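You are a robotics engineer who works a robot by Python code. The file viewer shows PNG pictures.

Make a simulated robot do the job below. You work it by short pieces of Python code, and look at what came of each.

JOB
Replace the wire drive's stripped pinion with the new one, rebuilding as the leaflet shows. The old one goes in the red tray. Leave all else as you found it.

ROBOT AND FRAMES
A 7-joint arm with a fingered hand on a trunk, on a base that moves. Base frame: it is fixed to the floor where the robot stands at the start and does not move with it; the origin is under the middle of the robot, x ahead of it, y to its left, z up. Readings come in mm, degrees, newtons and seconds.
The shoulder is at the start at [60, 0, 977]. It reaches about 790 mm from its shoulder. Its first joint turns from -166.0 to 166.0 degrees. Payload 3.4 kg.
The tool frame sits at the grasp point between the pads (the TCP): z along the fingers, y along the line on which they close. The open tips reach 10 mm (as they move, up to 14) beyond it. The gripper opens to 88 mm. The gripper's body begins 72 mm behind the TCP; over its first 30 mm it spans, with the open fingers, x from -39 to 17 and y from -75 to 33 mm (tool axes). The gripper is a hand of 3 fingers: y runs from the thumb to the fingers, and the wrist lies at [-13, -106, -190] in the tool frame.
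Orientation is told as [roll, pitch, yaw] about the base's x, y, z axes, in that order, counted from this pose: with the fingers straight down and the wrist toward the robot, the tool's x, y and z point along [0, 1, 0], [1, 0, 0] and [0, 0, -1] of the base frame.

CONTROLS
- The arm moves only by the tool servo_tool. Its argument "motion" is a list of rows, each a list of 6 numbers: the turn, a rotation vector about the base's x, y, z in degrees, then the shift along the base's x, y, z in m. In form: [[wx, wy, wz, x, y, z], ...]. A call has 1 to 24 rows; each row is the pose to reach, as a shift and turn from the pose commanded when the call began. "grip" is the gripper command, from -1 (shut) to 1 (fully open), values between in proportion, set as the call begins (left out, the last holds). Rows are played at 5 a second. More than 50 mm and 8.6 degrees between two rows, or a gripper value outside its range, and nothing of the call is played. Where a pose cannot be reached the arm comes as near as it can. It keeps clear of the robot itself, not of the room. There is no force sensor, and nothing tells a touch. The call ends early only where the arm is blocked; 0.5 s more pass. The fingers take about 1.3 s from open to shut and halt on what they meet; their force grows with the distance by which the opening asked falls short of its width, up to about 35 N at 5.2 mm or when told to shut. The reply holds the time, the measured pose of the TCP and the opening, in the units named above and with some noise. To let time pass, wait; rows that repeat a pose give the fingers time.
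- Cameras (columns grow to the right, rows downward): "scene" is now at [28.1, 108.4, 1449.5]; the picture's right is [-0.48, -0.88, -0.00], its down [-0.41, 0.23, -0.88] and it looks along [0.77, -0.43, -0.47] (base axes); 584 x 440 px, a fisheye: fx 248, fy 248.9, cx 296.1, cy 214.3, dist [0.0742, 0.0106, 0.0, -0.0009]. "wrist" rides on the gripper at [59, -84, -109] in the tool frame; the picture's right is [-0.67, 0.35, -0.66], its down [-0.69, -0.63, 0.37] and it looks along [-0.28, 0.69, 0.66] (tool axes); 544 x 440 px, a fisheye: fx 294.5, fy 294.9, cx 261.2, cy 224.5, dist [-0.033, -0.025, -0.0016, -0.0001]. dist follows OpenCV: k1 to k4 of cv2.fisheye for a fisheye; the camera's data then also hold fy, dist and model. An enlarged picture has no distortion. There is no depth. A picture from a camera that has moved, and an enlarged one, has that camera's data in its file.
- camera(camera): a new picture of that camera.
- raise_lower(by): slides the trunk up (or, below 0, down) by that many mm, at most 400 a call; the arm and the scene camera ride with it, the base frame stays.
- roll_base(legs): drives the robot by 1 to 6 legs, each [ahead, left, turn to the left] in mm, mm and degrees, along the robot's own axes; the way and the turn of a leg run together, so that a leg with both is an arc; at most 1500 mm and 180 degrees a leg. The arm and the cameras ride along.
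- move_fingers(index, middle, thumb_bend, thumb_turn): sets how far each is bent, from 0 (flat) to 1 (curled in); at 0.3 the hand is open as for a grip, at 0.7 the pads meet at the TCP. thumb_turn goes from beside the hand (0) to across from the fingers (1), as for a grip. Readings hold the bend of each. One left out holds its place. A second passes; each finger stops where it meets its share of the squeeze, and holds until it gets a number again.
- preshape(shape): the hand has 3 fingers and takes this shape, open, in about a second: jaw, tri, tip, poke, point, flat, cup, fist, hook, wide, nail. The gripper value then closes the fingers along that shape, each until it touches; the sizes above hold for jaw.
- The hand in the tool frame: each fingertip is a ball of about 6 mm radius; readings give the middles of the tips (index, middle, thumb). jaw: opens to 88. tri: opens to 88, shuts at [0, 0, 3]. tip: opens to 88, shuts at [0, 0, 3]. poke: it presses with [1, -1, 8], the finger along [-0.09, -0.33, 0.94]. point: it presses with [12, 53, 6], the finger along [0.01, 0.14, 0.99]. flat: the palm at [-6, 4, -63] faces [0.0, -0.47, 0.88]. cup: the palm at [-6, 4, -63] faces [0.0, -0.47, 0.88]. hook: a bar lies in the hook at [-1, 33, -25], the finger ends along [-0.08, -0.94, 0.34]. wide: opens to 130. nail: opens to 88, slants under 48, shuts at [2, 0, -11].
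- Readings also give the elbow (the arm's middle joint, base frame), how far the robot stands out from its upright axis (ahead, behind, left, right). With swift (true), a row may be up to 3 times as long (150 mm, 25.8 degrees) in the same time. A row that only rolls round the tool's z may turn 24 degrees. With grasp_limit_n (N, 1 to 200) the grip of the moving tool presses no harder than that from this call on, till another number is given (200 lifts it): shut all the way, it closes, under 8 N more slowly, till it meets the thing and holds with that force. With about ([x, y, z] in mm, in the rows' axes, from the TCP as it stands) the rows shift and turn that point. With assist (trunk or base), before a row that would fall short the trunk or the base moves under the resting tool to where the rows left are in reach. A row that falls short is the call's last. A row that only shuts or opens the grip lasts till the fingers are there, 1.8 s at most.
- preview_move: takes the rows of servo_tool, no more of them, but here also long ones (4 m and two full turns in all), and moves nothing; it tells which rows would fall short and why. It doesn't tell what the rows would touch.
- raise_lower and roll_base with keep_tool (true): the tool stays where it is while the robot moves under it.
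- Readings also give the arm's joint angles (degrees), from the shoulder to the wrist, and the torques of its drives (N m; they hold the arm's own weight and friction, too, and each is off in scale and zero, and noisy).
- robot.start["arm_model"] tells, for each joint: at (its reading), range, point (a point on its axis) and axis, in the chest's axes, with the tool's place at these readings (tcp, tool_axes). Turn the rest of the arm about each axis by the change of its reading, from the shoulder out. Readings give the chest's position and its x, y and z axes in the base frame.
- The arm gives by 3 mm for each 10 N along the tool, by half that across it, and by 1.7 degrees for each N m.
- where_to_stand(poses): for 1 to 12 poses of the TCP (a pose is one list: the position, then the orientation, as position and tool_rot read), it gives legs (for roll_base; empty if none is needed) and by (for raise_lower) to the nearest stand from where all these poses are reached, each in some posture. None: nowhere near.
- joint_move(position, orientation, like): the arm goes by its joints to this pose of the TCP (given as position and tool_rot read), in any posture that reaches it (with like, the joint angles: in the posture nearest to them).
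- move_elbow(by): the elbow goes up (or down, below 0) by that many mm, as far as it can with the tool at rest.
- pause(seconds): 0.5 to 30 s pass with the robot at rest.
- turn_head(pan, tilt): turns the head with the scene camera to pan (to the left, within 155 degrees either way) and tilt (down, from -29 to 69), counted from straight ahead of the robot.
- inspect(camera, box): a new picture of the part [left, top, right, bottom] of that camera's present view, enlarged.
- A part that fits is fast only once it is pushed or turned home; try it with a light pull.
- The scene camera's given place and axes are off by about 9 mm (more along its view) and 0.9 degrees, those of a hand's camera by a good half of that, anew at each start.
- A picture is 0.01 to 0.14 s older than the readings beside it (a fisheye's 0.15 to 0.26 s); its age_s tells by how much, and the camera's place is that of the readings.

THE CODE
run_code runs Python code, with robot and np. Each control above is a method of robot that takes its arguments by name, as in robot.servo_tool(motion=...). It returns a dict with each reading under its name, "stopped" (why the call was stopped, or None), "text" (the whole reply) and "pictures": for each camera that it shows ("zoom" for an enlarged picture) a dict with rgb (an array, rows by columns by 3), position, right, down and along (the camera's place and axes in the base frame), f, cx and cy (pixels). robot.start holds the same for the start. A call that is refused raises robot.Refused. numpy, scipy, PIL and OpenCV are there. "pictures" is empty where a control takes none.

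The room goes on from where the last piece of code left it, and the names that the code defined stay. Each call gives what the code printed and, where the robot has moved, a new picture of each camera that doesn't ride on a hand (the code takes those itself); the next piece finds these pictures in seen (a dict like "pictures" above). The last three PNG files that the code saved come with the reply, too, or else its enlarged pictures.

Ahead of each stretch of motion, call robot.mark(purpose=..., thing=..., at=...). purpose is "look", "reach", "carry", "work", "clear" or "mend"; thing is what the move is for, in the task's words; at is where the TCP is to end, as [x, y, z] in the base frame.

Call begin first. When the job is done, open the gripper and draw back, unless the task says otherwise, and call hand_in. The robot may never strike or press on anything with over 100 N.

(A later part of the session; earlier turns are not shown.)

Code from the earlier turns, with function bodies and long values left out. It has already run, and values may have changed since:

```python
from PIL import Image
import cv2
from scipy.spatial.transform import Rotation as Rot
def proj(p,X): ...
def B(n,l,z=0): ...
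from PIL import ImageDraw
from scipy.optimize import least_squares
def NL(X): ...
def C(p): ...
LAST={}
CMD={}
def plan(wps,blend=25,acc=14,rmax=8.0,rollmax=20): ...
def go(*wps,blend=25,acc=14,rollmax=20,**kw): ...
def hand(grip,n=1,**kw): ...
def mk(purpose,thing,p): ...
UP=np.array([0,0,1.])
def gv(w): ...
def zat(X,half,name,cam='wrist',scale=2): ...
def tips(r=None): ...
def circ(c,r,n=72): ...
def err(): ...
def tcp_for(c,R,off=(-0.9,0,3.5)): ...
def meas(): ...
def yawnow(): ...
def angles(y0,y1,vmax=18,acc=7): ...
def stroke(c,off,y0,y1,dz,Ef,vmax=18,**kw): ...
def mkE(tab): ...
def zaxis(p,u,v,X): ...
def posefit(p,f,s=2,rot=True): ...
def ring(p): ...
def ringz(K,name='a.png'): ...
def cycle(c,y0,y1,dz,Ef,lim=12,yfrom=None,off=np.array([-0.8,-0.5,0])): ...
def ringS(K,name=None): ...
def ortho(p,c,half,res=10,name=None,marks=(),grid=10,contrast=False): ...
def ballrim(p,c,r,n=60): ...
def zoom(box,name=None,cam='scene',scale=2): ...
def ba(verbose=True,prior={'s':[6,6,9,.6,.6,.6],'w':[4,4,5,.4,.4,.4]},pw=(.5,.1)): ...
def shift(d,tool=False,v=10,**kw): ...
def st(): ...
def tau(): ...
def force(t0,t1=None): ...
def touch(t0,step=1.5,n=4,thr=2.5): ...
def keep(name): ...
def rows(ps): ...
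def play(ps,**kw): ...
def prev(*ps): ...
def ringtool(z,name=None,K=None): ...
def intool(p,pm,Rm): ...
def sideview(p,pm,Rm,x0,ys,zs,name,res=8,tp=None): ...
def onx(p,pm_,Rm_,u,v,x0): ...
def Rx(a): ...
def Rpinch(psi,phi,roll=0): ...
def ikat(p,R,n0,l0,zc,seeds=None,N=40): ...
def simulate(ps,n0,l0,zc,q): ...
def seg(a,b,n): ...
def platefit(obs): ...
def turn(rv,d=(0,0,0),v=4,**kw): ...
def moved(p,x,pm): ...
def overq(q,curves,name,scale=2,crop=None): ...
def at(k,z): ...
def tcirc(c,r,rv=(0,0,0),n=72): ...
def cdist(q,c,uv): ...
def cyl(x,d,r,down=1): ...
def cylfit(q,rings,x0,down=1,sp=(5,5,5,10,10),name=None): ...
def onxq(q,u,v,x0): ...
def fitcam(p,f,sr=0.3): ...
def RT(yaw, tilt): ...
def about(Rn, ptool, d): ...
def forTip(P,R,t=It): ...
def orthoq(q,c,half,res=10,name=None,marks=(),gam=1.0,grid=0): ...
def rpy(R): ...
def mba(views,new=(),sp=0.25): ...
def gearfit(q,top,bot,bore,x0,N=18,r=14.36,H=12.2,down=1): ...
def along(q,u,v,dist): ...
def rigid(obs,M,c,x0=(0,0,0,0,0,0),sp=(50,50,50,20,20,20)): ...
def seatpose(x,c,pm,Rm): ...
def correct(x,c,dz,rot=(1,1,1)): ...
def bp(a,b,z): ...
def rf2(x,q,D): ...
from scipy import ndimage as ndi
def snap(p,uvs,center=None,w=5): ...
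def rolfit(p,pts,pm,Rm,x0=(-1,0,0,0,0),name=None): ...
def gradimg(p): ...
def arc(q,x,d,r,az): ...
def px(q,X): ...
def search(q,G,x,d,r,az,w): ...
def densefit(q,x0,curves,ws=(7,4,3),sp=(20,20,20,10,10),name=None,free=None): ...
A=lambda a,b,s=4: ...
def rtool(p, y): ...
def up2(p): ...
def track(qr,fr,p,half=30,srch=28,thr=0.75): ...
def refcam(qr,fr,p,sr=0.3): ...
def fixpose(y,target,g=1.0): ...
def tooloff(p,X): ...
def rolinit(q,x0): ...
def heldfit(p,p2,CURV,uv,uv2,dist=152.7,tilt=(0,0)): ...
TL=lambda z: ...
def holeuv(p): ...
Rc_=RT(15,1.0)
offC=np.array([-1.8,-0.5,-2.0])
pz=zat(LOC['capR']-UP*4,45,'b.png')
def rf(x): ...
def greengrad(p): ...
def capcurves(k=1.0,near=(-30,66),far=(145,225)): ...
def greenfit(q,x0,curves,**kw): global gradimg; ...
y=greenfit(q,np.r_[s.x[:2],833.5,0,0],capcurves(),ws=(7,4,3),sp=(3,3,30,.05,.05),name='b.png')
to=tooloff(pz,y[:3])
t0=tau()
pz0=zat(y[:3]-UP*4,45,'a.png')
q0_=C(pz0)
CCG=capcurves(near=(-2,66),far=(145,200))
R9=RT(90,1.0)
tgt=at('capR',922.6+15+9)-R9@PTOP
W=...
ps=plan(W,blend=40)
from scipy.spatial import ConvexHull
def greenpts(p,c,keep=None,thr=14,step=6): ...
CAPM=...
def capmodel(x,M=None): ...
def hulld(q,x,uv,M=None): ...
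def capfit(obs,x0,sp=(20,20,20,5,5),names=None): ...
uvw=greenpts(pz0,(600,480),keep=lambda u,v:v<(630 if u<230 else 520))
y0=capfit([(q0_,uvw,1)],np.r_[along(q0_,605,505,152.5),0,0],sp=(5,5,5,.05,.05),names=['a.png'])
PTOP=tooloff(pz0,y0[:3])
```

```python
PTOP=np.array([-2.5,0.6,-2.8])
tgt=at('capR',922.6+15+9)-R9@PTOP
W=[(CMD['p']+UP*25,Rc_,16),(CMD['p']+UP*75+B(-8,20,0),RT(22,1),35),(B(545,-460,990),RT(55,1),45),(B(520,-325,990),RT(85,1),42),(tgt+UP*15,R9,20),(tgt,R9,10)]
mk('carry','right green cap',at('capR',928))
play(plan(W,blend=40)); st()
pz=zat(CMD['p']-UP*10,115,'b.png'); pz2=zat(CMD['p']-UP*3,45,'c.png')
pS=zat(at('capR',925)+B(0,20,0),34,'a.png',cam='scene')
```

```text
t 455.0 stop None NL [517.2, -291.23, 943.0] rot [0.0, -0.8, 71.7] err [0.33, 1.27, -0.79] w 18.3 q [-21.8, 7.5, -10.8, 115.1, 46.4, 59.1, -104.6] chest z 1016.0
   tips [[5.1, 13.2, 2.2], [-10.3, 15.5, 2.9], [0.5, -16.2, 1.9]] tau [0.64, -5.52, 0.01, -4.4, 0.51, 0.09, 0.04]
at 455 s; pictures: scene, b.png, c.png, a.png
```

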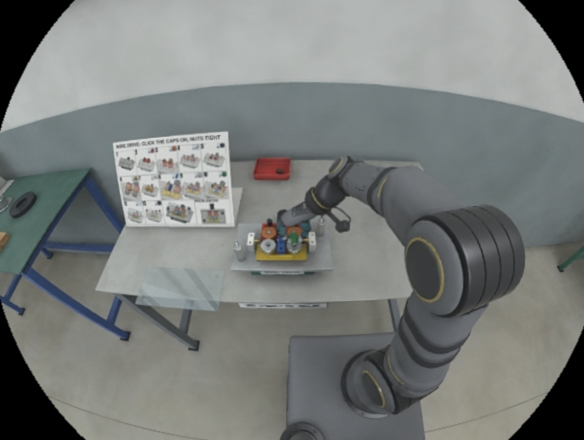

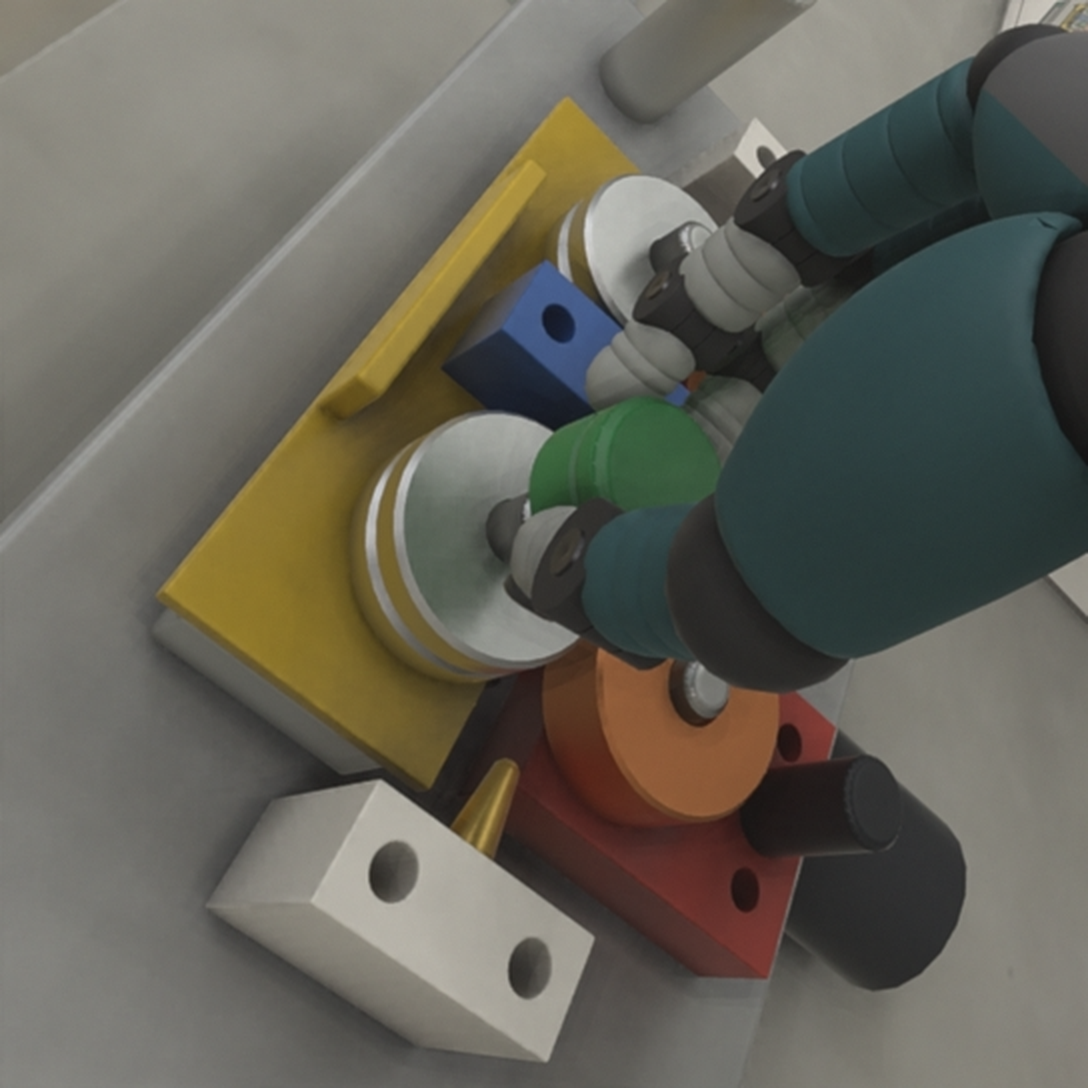

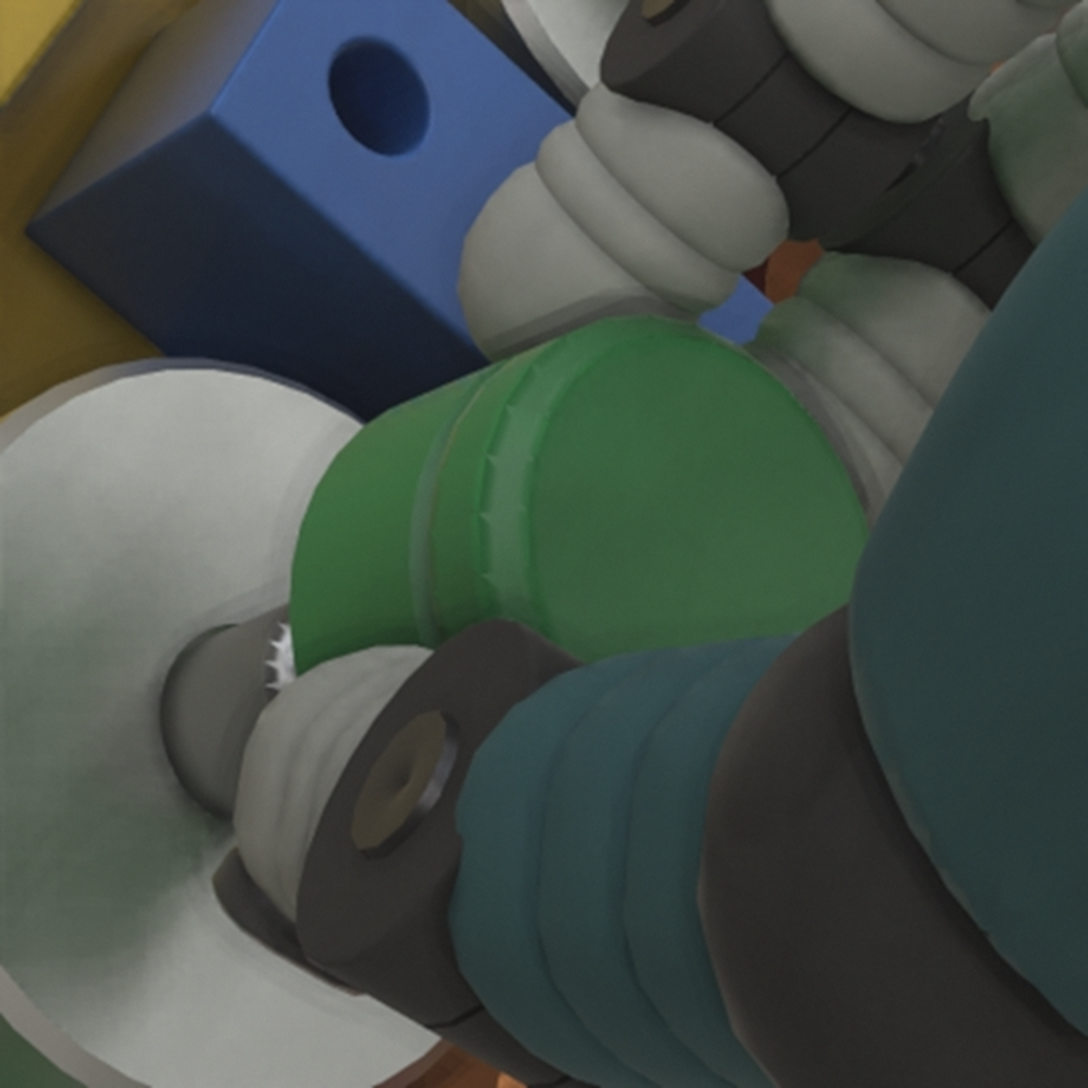

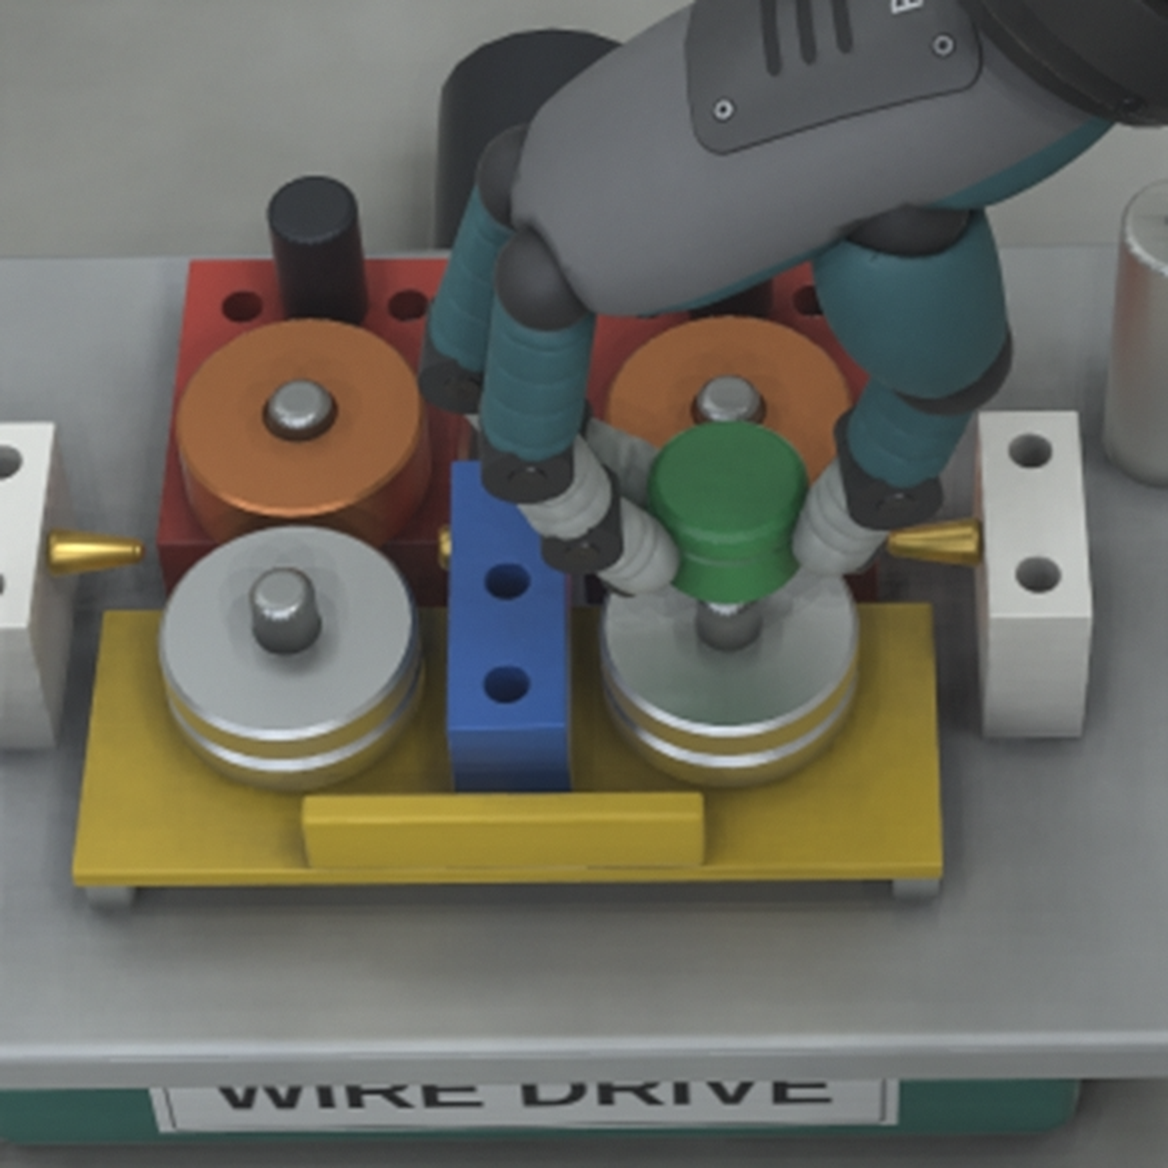

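```python
fW={'wR1':(393,871),'wR2':(529,967),'rRR':(745,889),'rRL':(790,742),'pR':(707,690),'b1':(558,323),'yFR':(164,594),'yFL':(568,97),'yBR':(430,784),'wRFL':(380,779),'wRf':(312,902)}
fS={'wR1':(1038,574),'wR2':(1030,451),'pL':(299,401),'pR':(728,396),'shL':(282,589),'rLL':(241,305),'b1':(506,684),'b2':(507,580),'yFL':(75,876),'yFR':(942,865),'yBL':(103,611),'yBR':(931,603)}
qW,s=fitcam(pz,fW); print(s.x.round(2),s.fun.round(1)); sW=s
qS,s=fitcam(pS,fS); print(s.x.round(2),s.fun.round(1))
refW=(qW,fW); refS=(qS,fS)
def samecam(p2,p,q,s):
    """the enlarged picture p2, placed like the fitted wide picture"""
    q2=dict(C(p2)); Rf=Rot.from_rotvec(np.radians(s.x[3:])).as_matrix(); q2['position']=q['position']
    for k in ('right','down','along'): q2[k]=Rf@q2[k]
    return q2
qW2=samecam(pz2,pz,qW,sW)
# seated roller as the target's check
CUR4=[(0,19.02,A(-60,90)),(1.03,20,A(-50,50))]
yr=densefit(qW,np.r_[at('capR',912.7),0,0],CUR4,ws=(7,4,3),sp=(5,5,.05,.02,.02))
yr2=densefit(qS,np.r_[at('capR',912.7),0,0],[(0,19.02,A(-100,100)),(1.03,20,A(-50,50))],ws=(5,3),sp=(5,5,.05,.02,.02))
uvw=greenpts(pz2,(690,500),keep=lambda u,v:v<(655 if u<330 else 530))
uvs=greenpts(pS,(728,500),keep=lambda u,v:v<505 or v>572,step=3)
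y=capfit([(qW2,uvw,1),(qS,uvs,1.5)],np.r_[at('capR',946),0,0],names=['c.png','a.png']); print(NL(y[:3]-at('capR',0)))
```

```text
[-0.9  1.1  2.1 -0.   0.1  0. ] [ 0.1  0.  -0.2  0.1 -0.3  0.6 -0.7  0.7 -0.2 -2.6 -0.7 -1.2  2.4 -1.2 -0.2 -0.3  0.8  2.2 -1.   1.8 -0.3 -0.4 -0.   0.5  0.  -0.3  0.4  0.7]
[-0.1  0.2 -0.3 -0.2  0.1 -0.2] [ 0.7 -0.7  0.5 -1.   2.1  1.2  0.4  0.6  0.9  0.5  1.1  0.4 -0.3  1.3  1.   1.5 -2.5 -0.7 -1.  -1.  -1.6 -0.6 -1.2 -1.6 -0.6  0.3 -0.8 -0.   0.1 -0.1]
top NL [519.28, -291.58, 912.71] tilt [-0.0, 0.0] free [] sd [0.04, 0.04, 0.05, 0.02, 0.02] rms 0.41
top NL [519.4, -291.65, 912.7] tilt [-0.0, 0.0] free [] sd [0.04, 0.03, 0.05, 0.02, 0.02] rms 0.85
cap top NL [520.93, -291.66, 948.0] tilt [-0.16, 3.0] sd [0.03, 0.03, 0.04, 0.23, 0.16] med [0.62, 1.08]
[  1.6   0.3 948. ]
at 455 s; pictures: c.png, a.png
```

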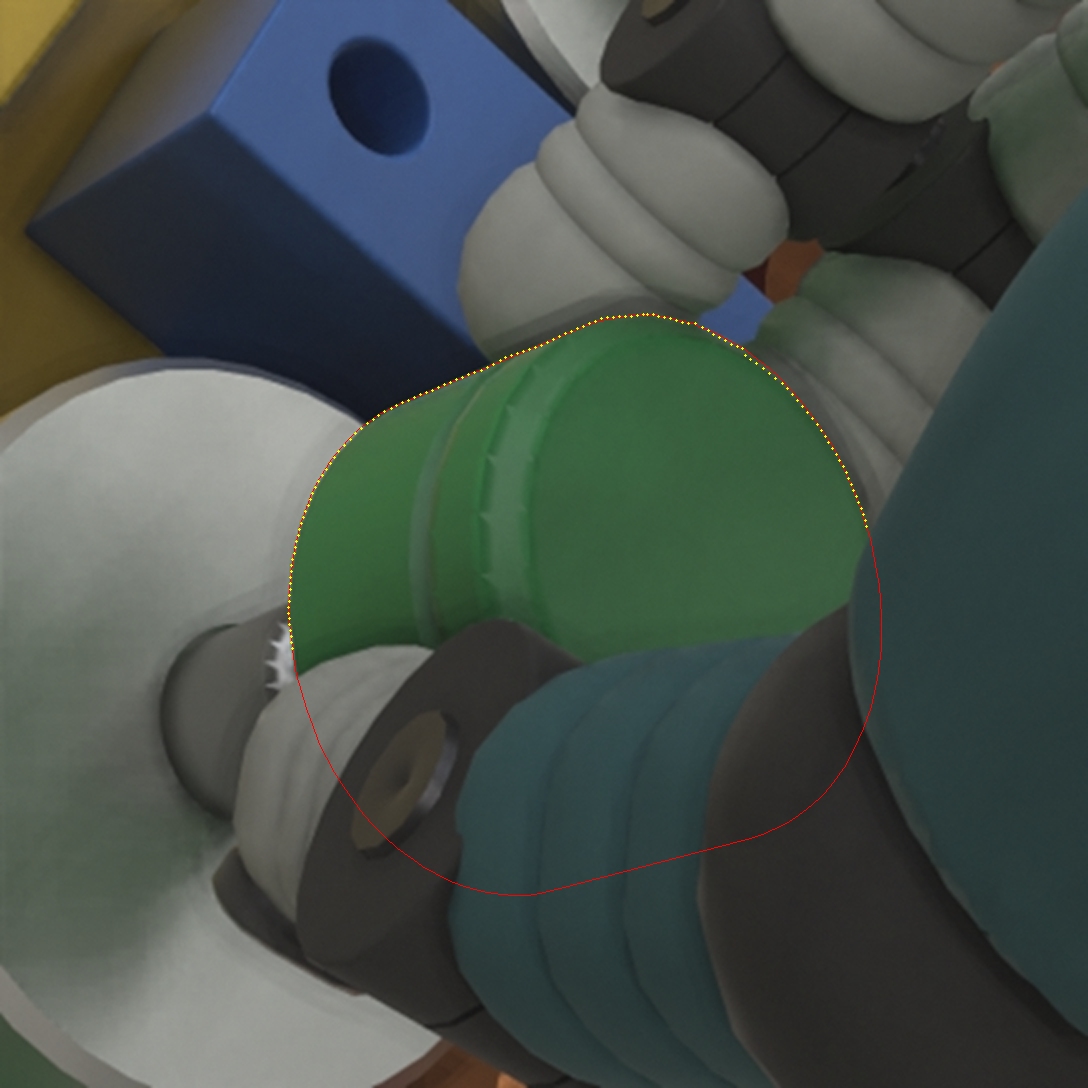

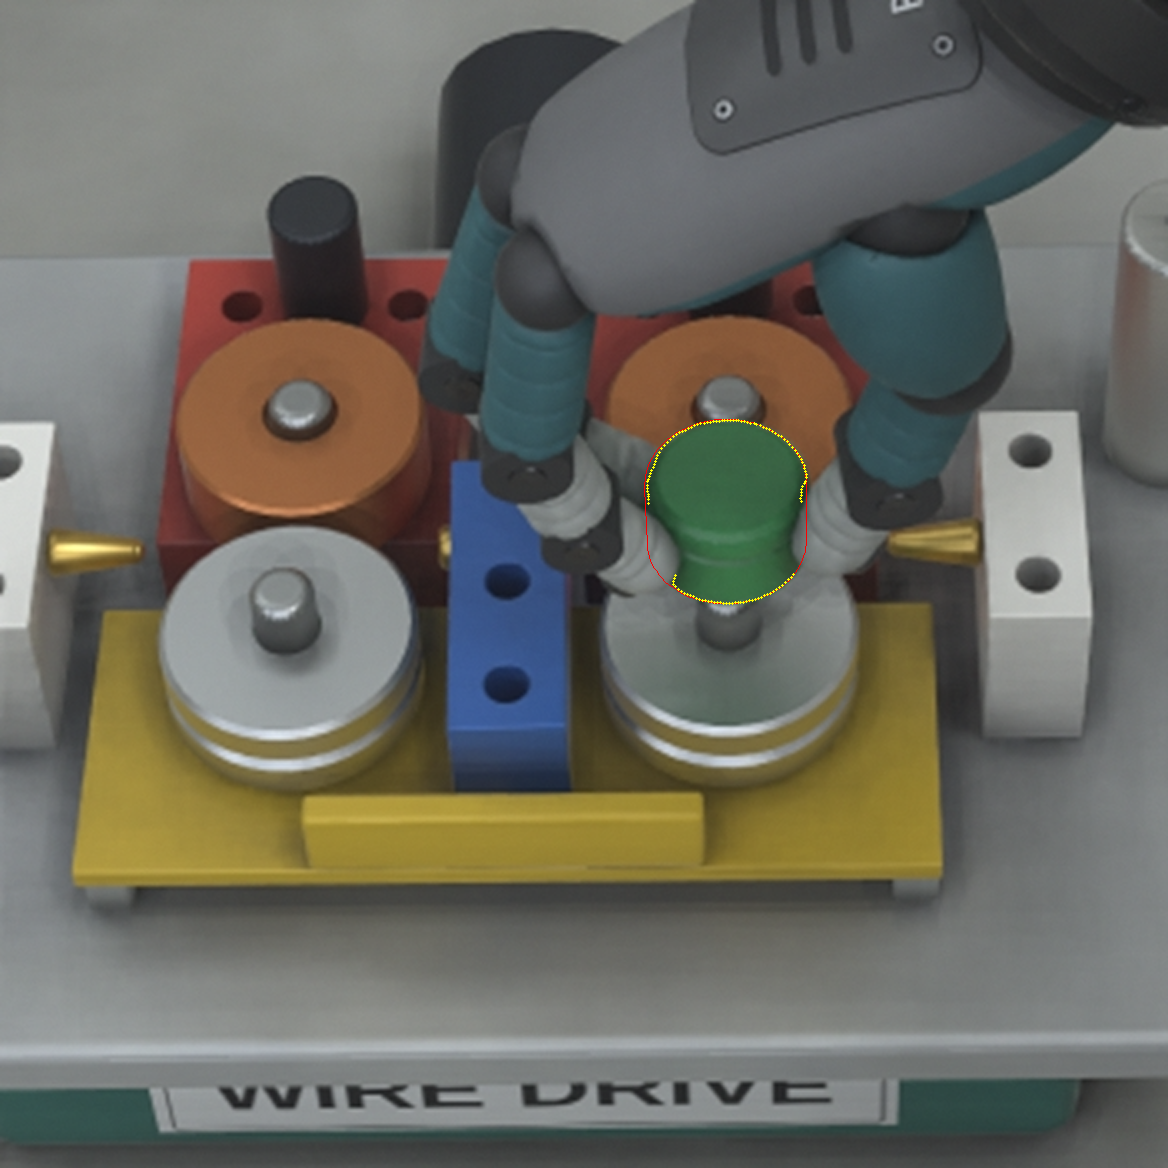

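```python
TR=lambda z:B(519.35,-291.7,z)
p_,R_=fixpose(y,TR(939.8),g=0.9)
go((p_,R_,5)); st()
def caplook(x0,Tz,save=True,keeps=None):
    global pz,pz2,pS,qW,qW2,qS
    pz=zat(CMD['p']-UP*10,115,'b.png'); pz2=zat(CMD['p']-UP*3,45,'c.png'); pS=zat(Tz(925)+B(0,20 if NL(Tz(0))[1]<-260 else -20,0),34,'a.png',cam='scene')
    qW,sW=refcam(*refW,pz); qS,_=refcam(*refS,pS); qW2=samecam(pz2,pz,qW,sW)
    cw=px(qW2,x0[None,:3])[0]; cs=px(qS,x0[None,:3])[0]
    uvw=greenpts(pz2,cw); uvs=greenpts(pS,cs,step=3)
    c0=uvw[uvw[:,1].argmin()]; umin=uvw[:,0].min()
    uvw=uvw[(uvw[:,1]<c0[1]+205)|((uvw[:,0]<umin+60)&(uvw[:,1]<c0[1]+325))]
    v0=uvs[:,1].min(); uvs=uvs[(uvs[:,1]<v0+65)|(uvs[:,1]>v0+160)]
    y=capfit([(qW2,uvw,1),(qS,uvs,1.5)],x0,names=['c.png','a.png']); print('off',NL(y[:3]-Tz(0)).round(2)); return y
y=caplook(np.r_[TR(940),0,0],TR)
```

```text
t 455.8 stop None NL [516.47, -292.84, 935.0] rot [-2.5, -1.2, 71.7] err [1.04, -0.31, -0.48] w 18.3 q [-21.6, 6.5, -10.6, 118.2, 48.3, 55.8, -108.4] chest z 1016.0
   tips [[5.1, 13.2, 2.2], [-10.3, 15.5, 2.9], [0.5, -16.2, 1.9]] tau [0.48, -6.18, 0.05, -4.32, 0.51, 0.09, 0.04]
cam [-0.28, 0.52, 1.38, 0.18, 0.33, -0.01] ['wR1', 'wR2', 'rRR', 'rRL', 'b1', 'yFR', 'yFL', 'yBR', 'wRFL', 'wRf'] rms 1.46
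cam [0.0, 0.15, -0.47, -0.11, 0.04, -0.18] ['wR1', 'wR2', 'pL', 'pR', 'shL', 'rLL', 'b1', 'b2', 'yFL', 'yFR', 'yBL', 'yBR'] rms 0.41
cap top NL [519.68, -292.42, 939.44] tilt [0.05, 0.62] sd [0.03, 0.03, 0.06, 0.26, 0.17] med [0.65, 0.96]
off [  0.3  -0.7 939.4]
at 456 s; pictures: scene, b.png, c.png, a.png
```

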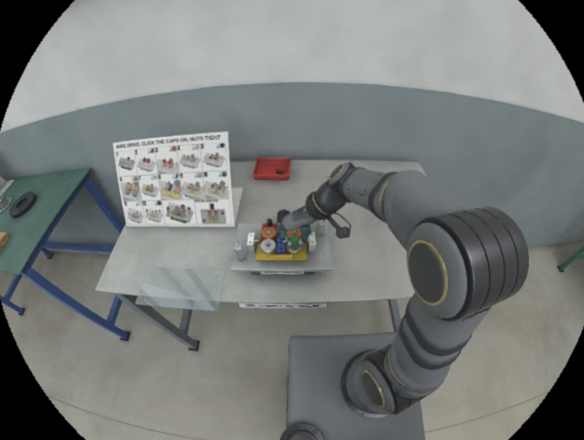

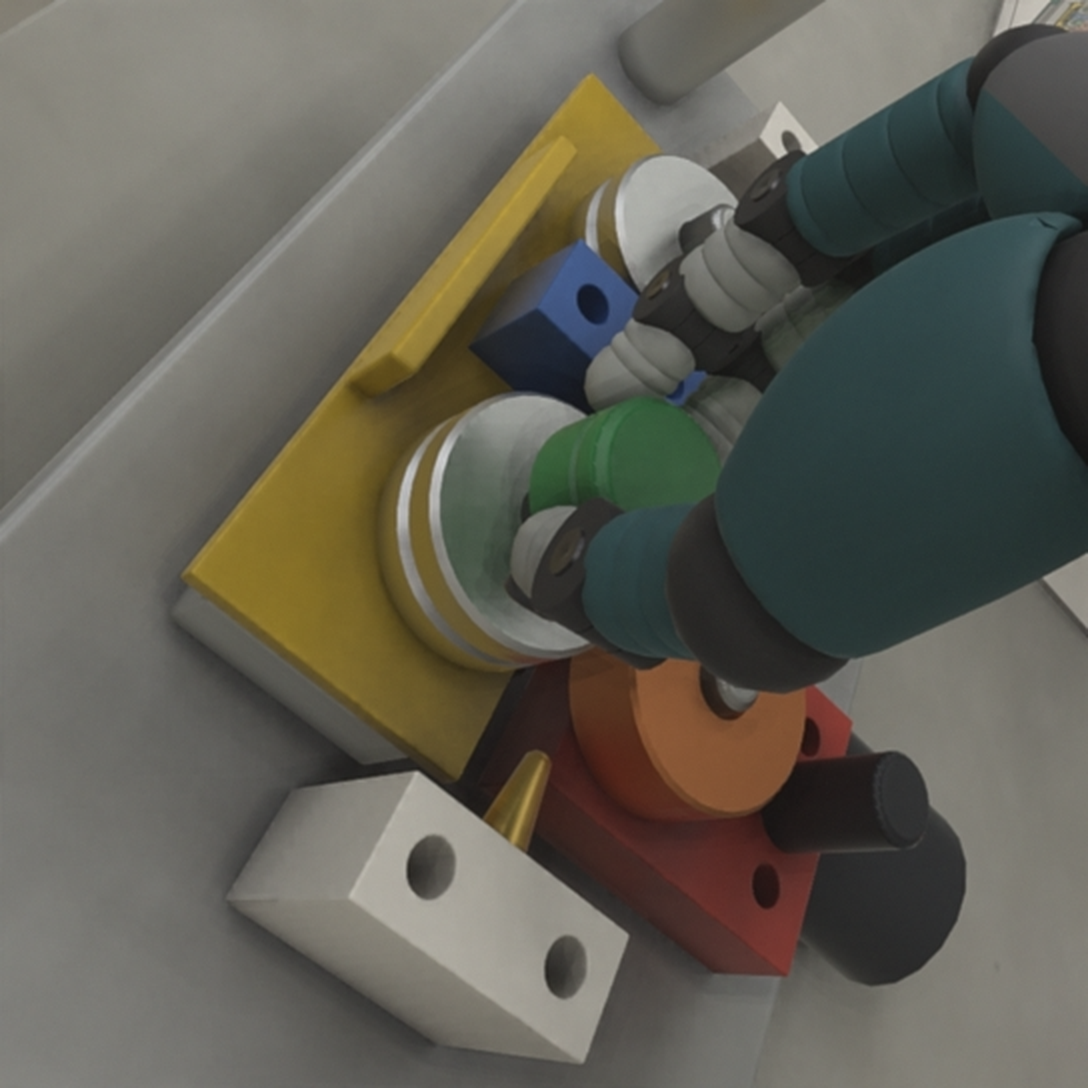

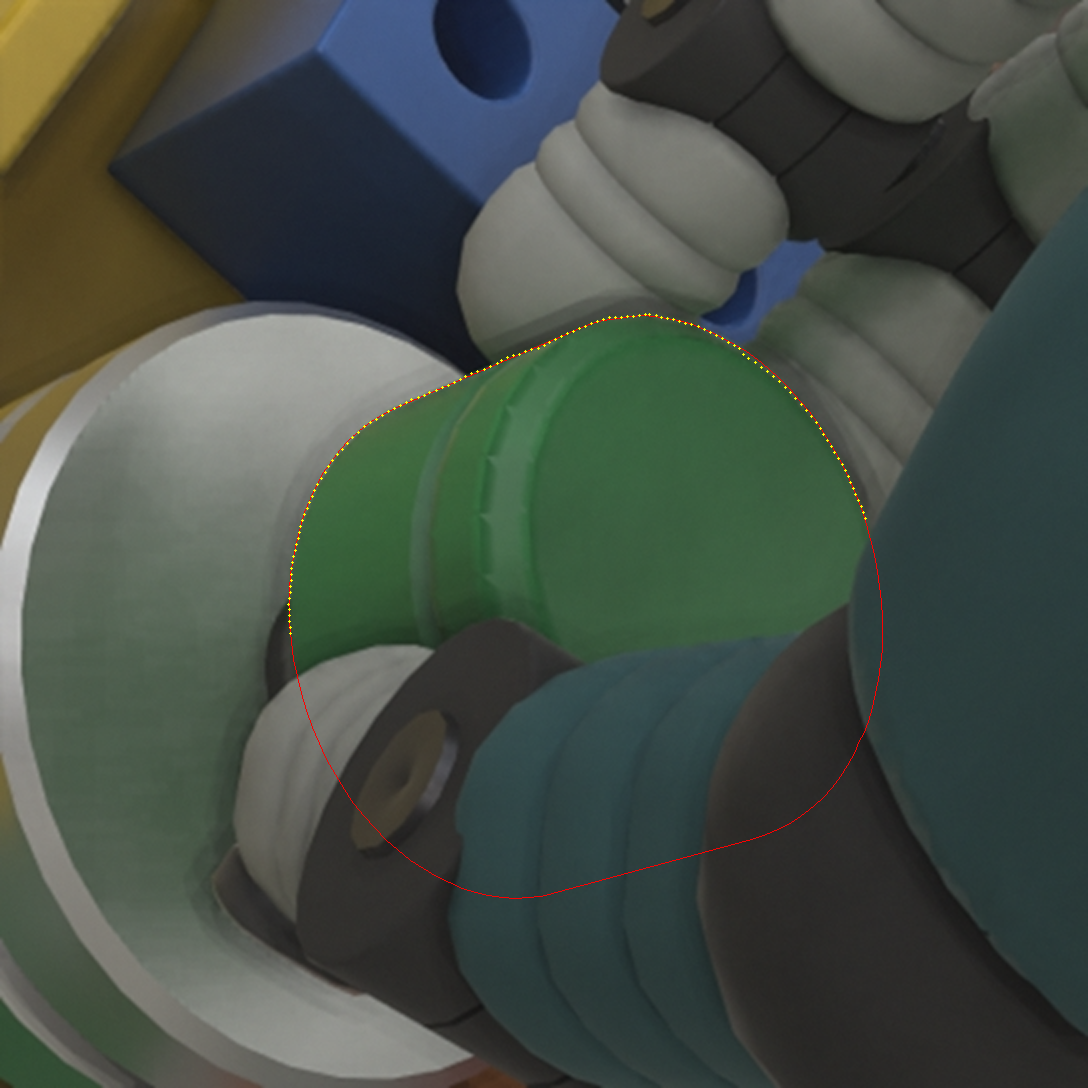

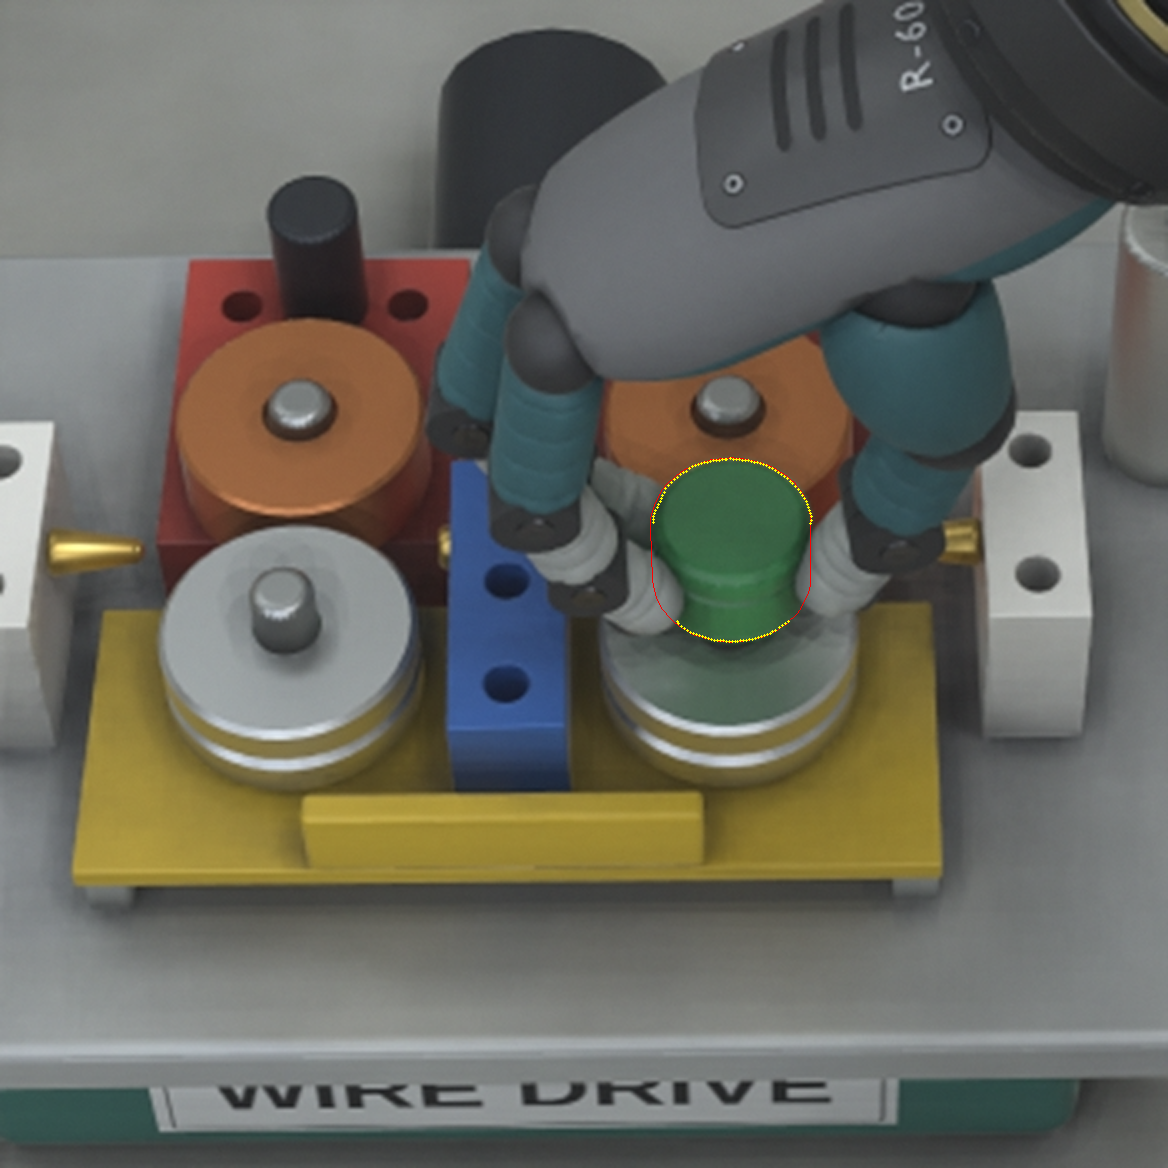

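```python
t0=tau()
mk('work','right green cap',at('capR',925))
p_,R_=fixpose(y,TR(938.3),g=0.7)
play([(p_,R_),(p_-UP*2,R_),(p_-UP*4,R_)]); F=force(t0); print(F,NL(LAST['position']),NL(err()))
if F[2]<3.5: touch(t0,step=2,n=4,thr=7)
y=caplook(np.r_[TR(931),0,0],TR)
```

```text
[ 0.6 -1.2  1.2] [ 514.3 -291.4  928.7] [-0.8  0.4 -1.6]
   z 927.7 NL [ 514.4 -291. ] err [-0.7  0.8 -0.6] F [ 0.6 -1.8  1.4] 18.3
   z 926.4 NL [ 514.  -292.3] err [-1.1 -0.5  0.1] F [ 1.1 -1.   3.5] 19.0
   z 926.2 NL [ 514.  -292.2] err [-1.1 -0.4  1.9] F [ 1.1 -1.3  5.1] 18.3
   z 927.4 NL [ 515.1 -290.5] err [-0.1  1.3  5.1] F [-0.7 -2.   9.4] 18.4
cam [-0.18, 0.11, 0.83, 0.15, 0.21, -0.09] ['wR1', 'wR2', 'rRR', 'rRL', 'yFR', 'yFL', 'yBR', 'wRFL', 'wRf'] rms 3.02
cam [0.61, 0.15, -1.16, -0.07, 0.02, -0.14] ['wR1', 'wR2', 'pL', 'shL', 'rLL', 'b1', 'yFL', 'yFR', 'yBL', 'yBR'] rms 1.78
cap top NL [519.1, -291.42, 930.2] tilt [2.62, -2.35] sd [0.05, 0.05, 0.04, 0.39, 0.24] med [1.86, 0.76]
off [ -0.2   0.3 930.2]
at 459 s; pictures: scene, b.png, c.png, a.png
```

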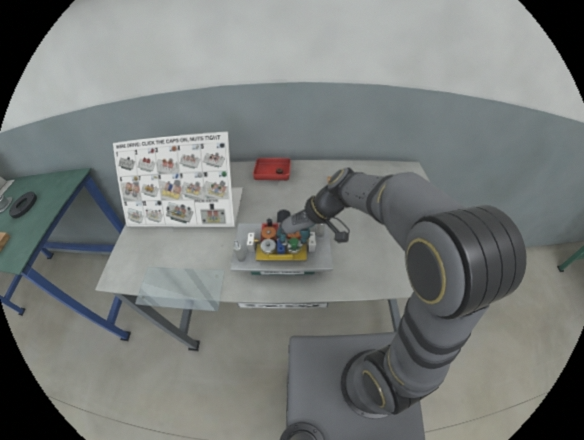

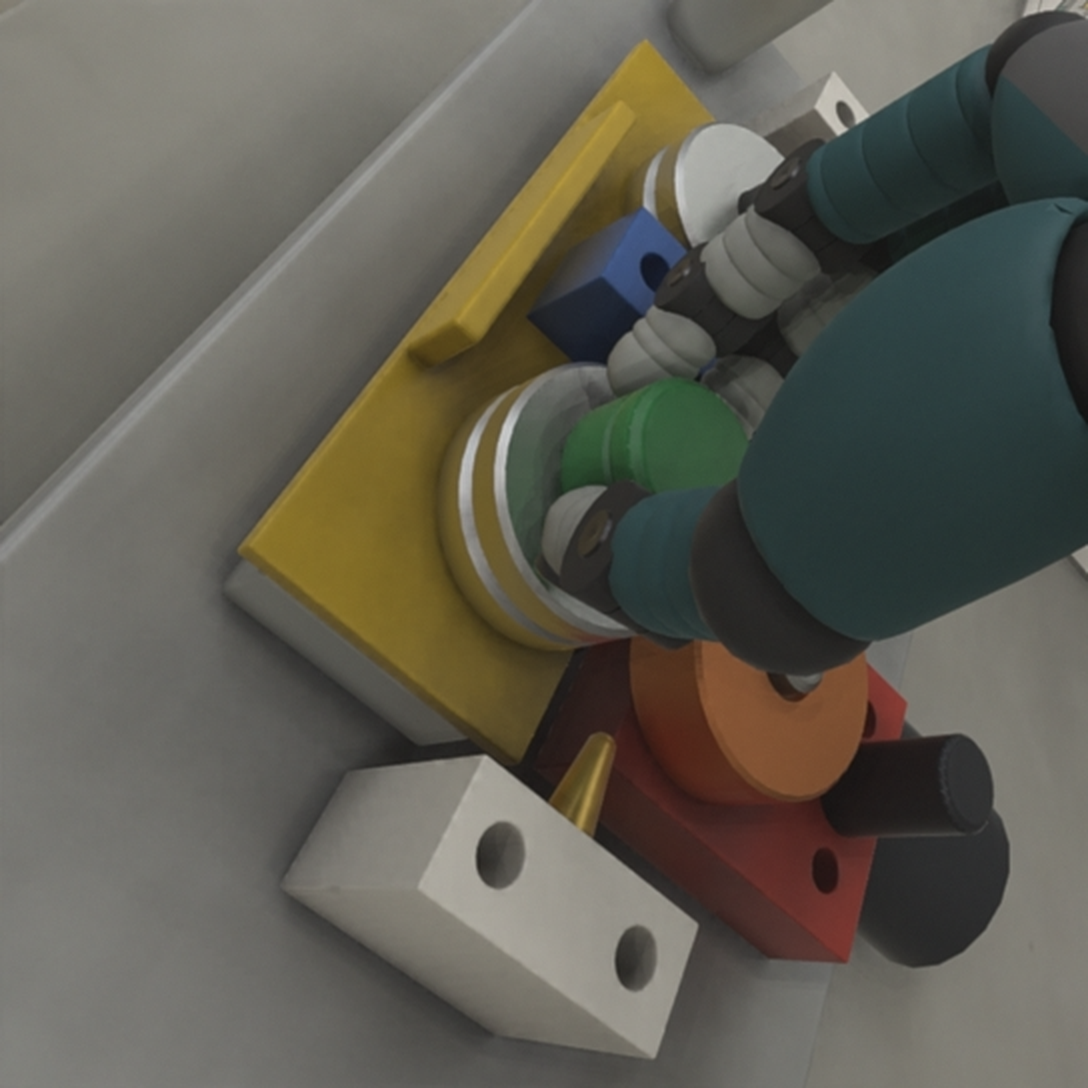

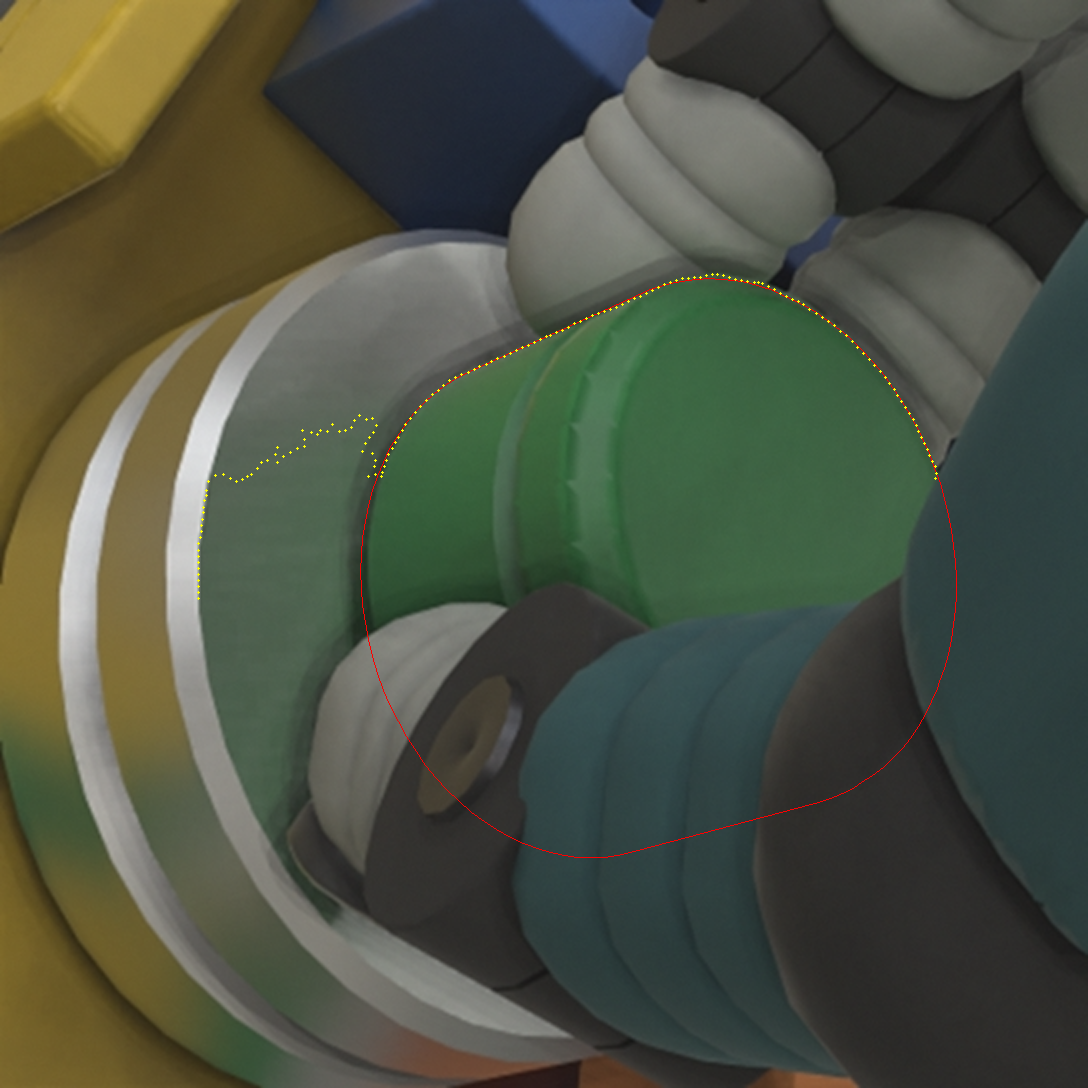

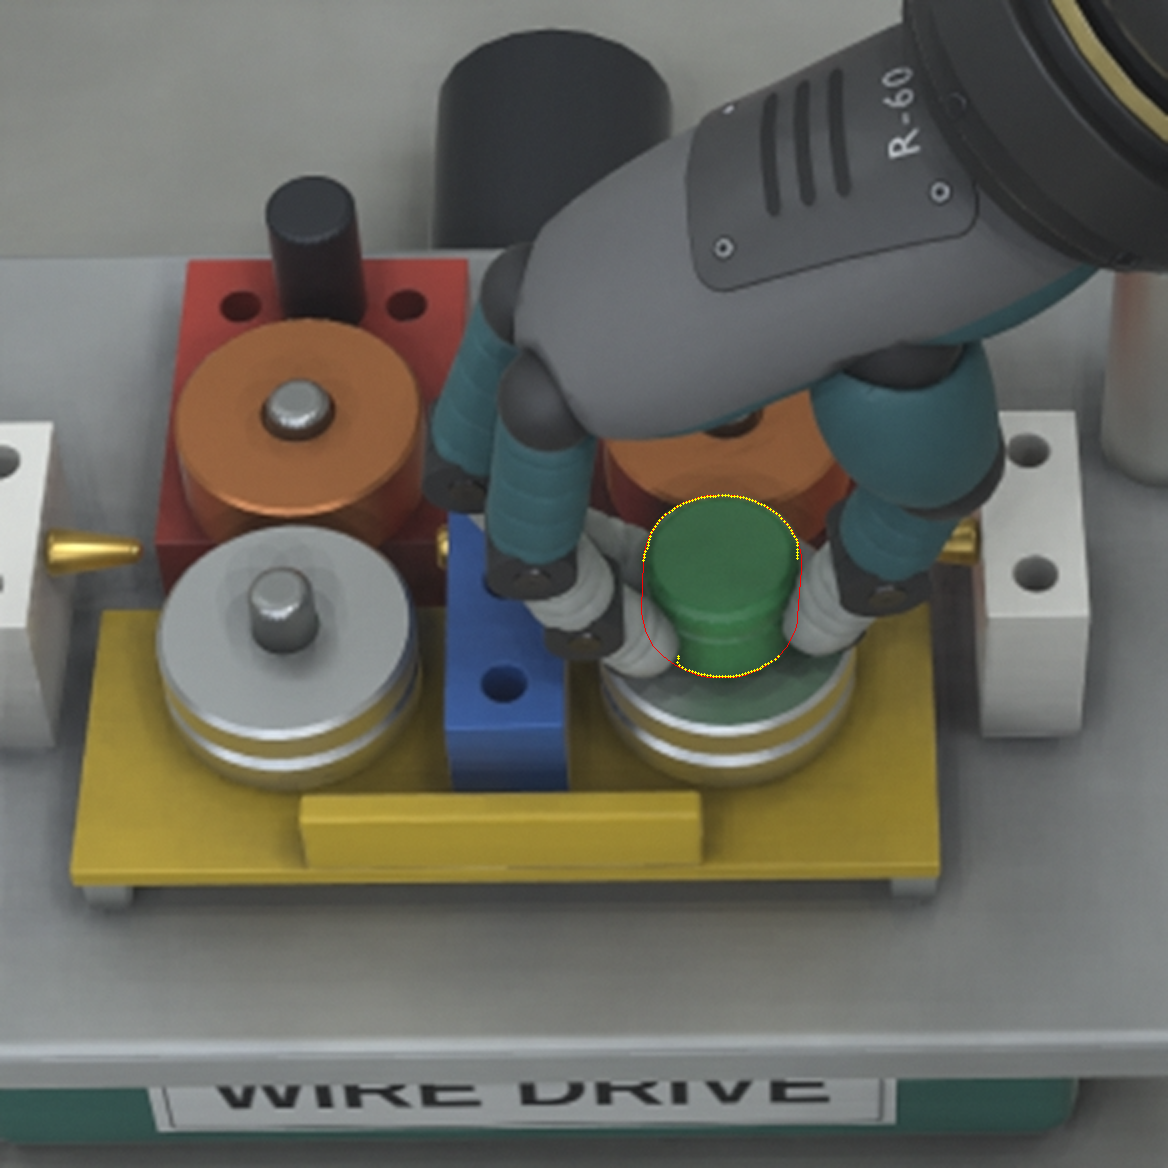

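```python
def allpics():
    out={}
    def visit(n,v,d=0):
        if isinstance(v,dict):
            if 'rgb' in v and 'position' in v:
                if not any(v['rgb'] is o['rgb'] for o in out.values()): out[n]=v
            elif d<3:
                for k,x in list(v.items())[:60]: visit(f'{n}[{k!r}]',x,d+1)
        elif isinstance(v,(list,tuple)) and d<3 and len(v)<60:
            for i,x in enumerate(v): visit(f'{n}[{i}]',x,d+1)
    for n,v in list(globals().items()):
        if not n.startswith('__'): visit(n,v)
    return out
AP=allpics(); sel=[]
for n,p in AP.items():
    im=p['rgb'].astype(int); g=((im[...,1]-im[...,0]>20)&(im[...,1]-im[...,2]>20)).sum()
    try:
        uv=proj(C(p),at('capR',925)[None])[0]; ins=0<uv[0]<im.shape[1] and 0<uv[1]<im.shape[0]
        c=im[int(uv[1]),int(uv[0])] if ins else None
    except Exception: ins=False
    if ins and c[1]-c[0]>12 and c[1]-c[2]>8: sel.append(n); print(n,p['rgb'].shape,round(p['f']),NL(p['position']).round(0),g)
th=[Image.fromarray(AP[n]['rgb']).resize((272,272)) for n in sel[:20]]
M_=Image.new('RGB',(272*5,272*4))
for i,t in enumerate(th):
    ImageDraw.Draw(t).text((4,4),sel[i],fill='red'); M_.paste(t,(272*(i%5),272*(i//5)))
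M_.save('a.png')
```

```text
seen['scene'] (440, 584, 3) 248 [ 156. -310. 1456.] 54
Z0a (584, 584, 3) 1385 [  -7.  112. 1450.] 0
Z0b (584, 584, 3) 1267 [  -7.  112. 1450.] 103
S1 (440, 584, 3) 248 [  88. -310. 1416.] 4
Z1a (584, 584, 3) 1347 [  88. -310. 1416.] 0
Z1b (584, 584, 3) 1048 [  88. -310. 1416.] 0
Z1c (584, 584, 3) 2044 [  88. -310. 1416.] 0
Z2a (584, 584, 3) 1213 [ 159. -311. 1456.] 0
W1 (440, 544, 3) 294 [ 462. -334. 1140.] 3
ZW1 (544, 544, 3) 558 [ 462. -334. 1140.] 0
W2 (440, 544, 3) 294 [ 669. -306. 1108.] 27
ZW2b (544, 544, 3) 805 [ 669. -306. 1108.] 0
pS (584, 584, 3) 2082 [ 156. -310. 1456.] 4988
ZW4 (544, 544, 3) 772 [ 551. -465. 1067.] 0
ZW5 (544, 544, 3) 764 [ 555. -465. 1069.] 0
ZW6 (544, 544, 3) 580 [ 480. -353. 1071.] 0
pz (544, 544, 3) 555 [ 450. -378. 1028.] 3693
pz2 (544, 544, 3) 1679 [ 450. -378. 1028.] 37282
ZW7 (544, 544, 3) 649 [ 568.  -78. 1113.] 0
pT (544, 544, 3) 900 [ 447. -204. 1056.] 24
ZW8 (544, 544, 3) 453 [ 454. -202. 1072.] 0
ZS8 (584, 584, 3) 1264 [ 159. -309. 1456.] 0
Wp (440, 544, 3) 294 [ 321. -370. 1006.] 227
ZW10 (544, 544, 3) 540 [ 321. -370. 1006.] 996
pS0 (584, 584, 3) 2179 [ 159. -310. 1456.] 12768
obs['lipTBL'][1][0] (544, 544, 3) 769 [ 436. -236. 1121.] 18609
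refW[0] (544, 544, 3) 561 [ 463. -381. 1059.] 3900
at 459 s; pictures: a.png
```

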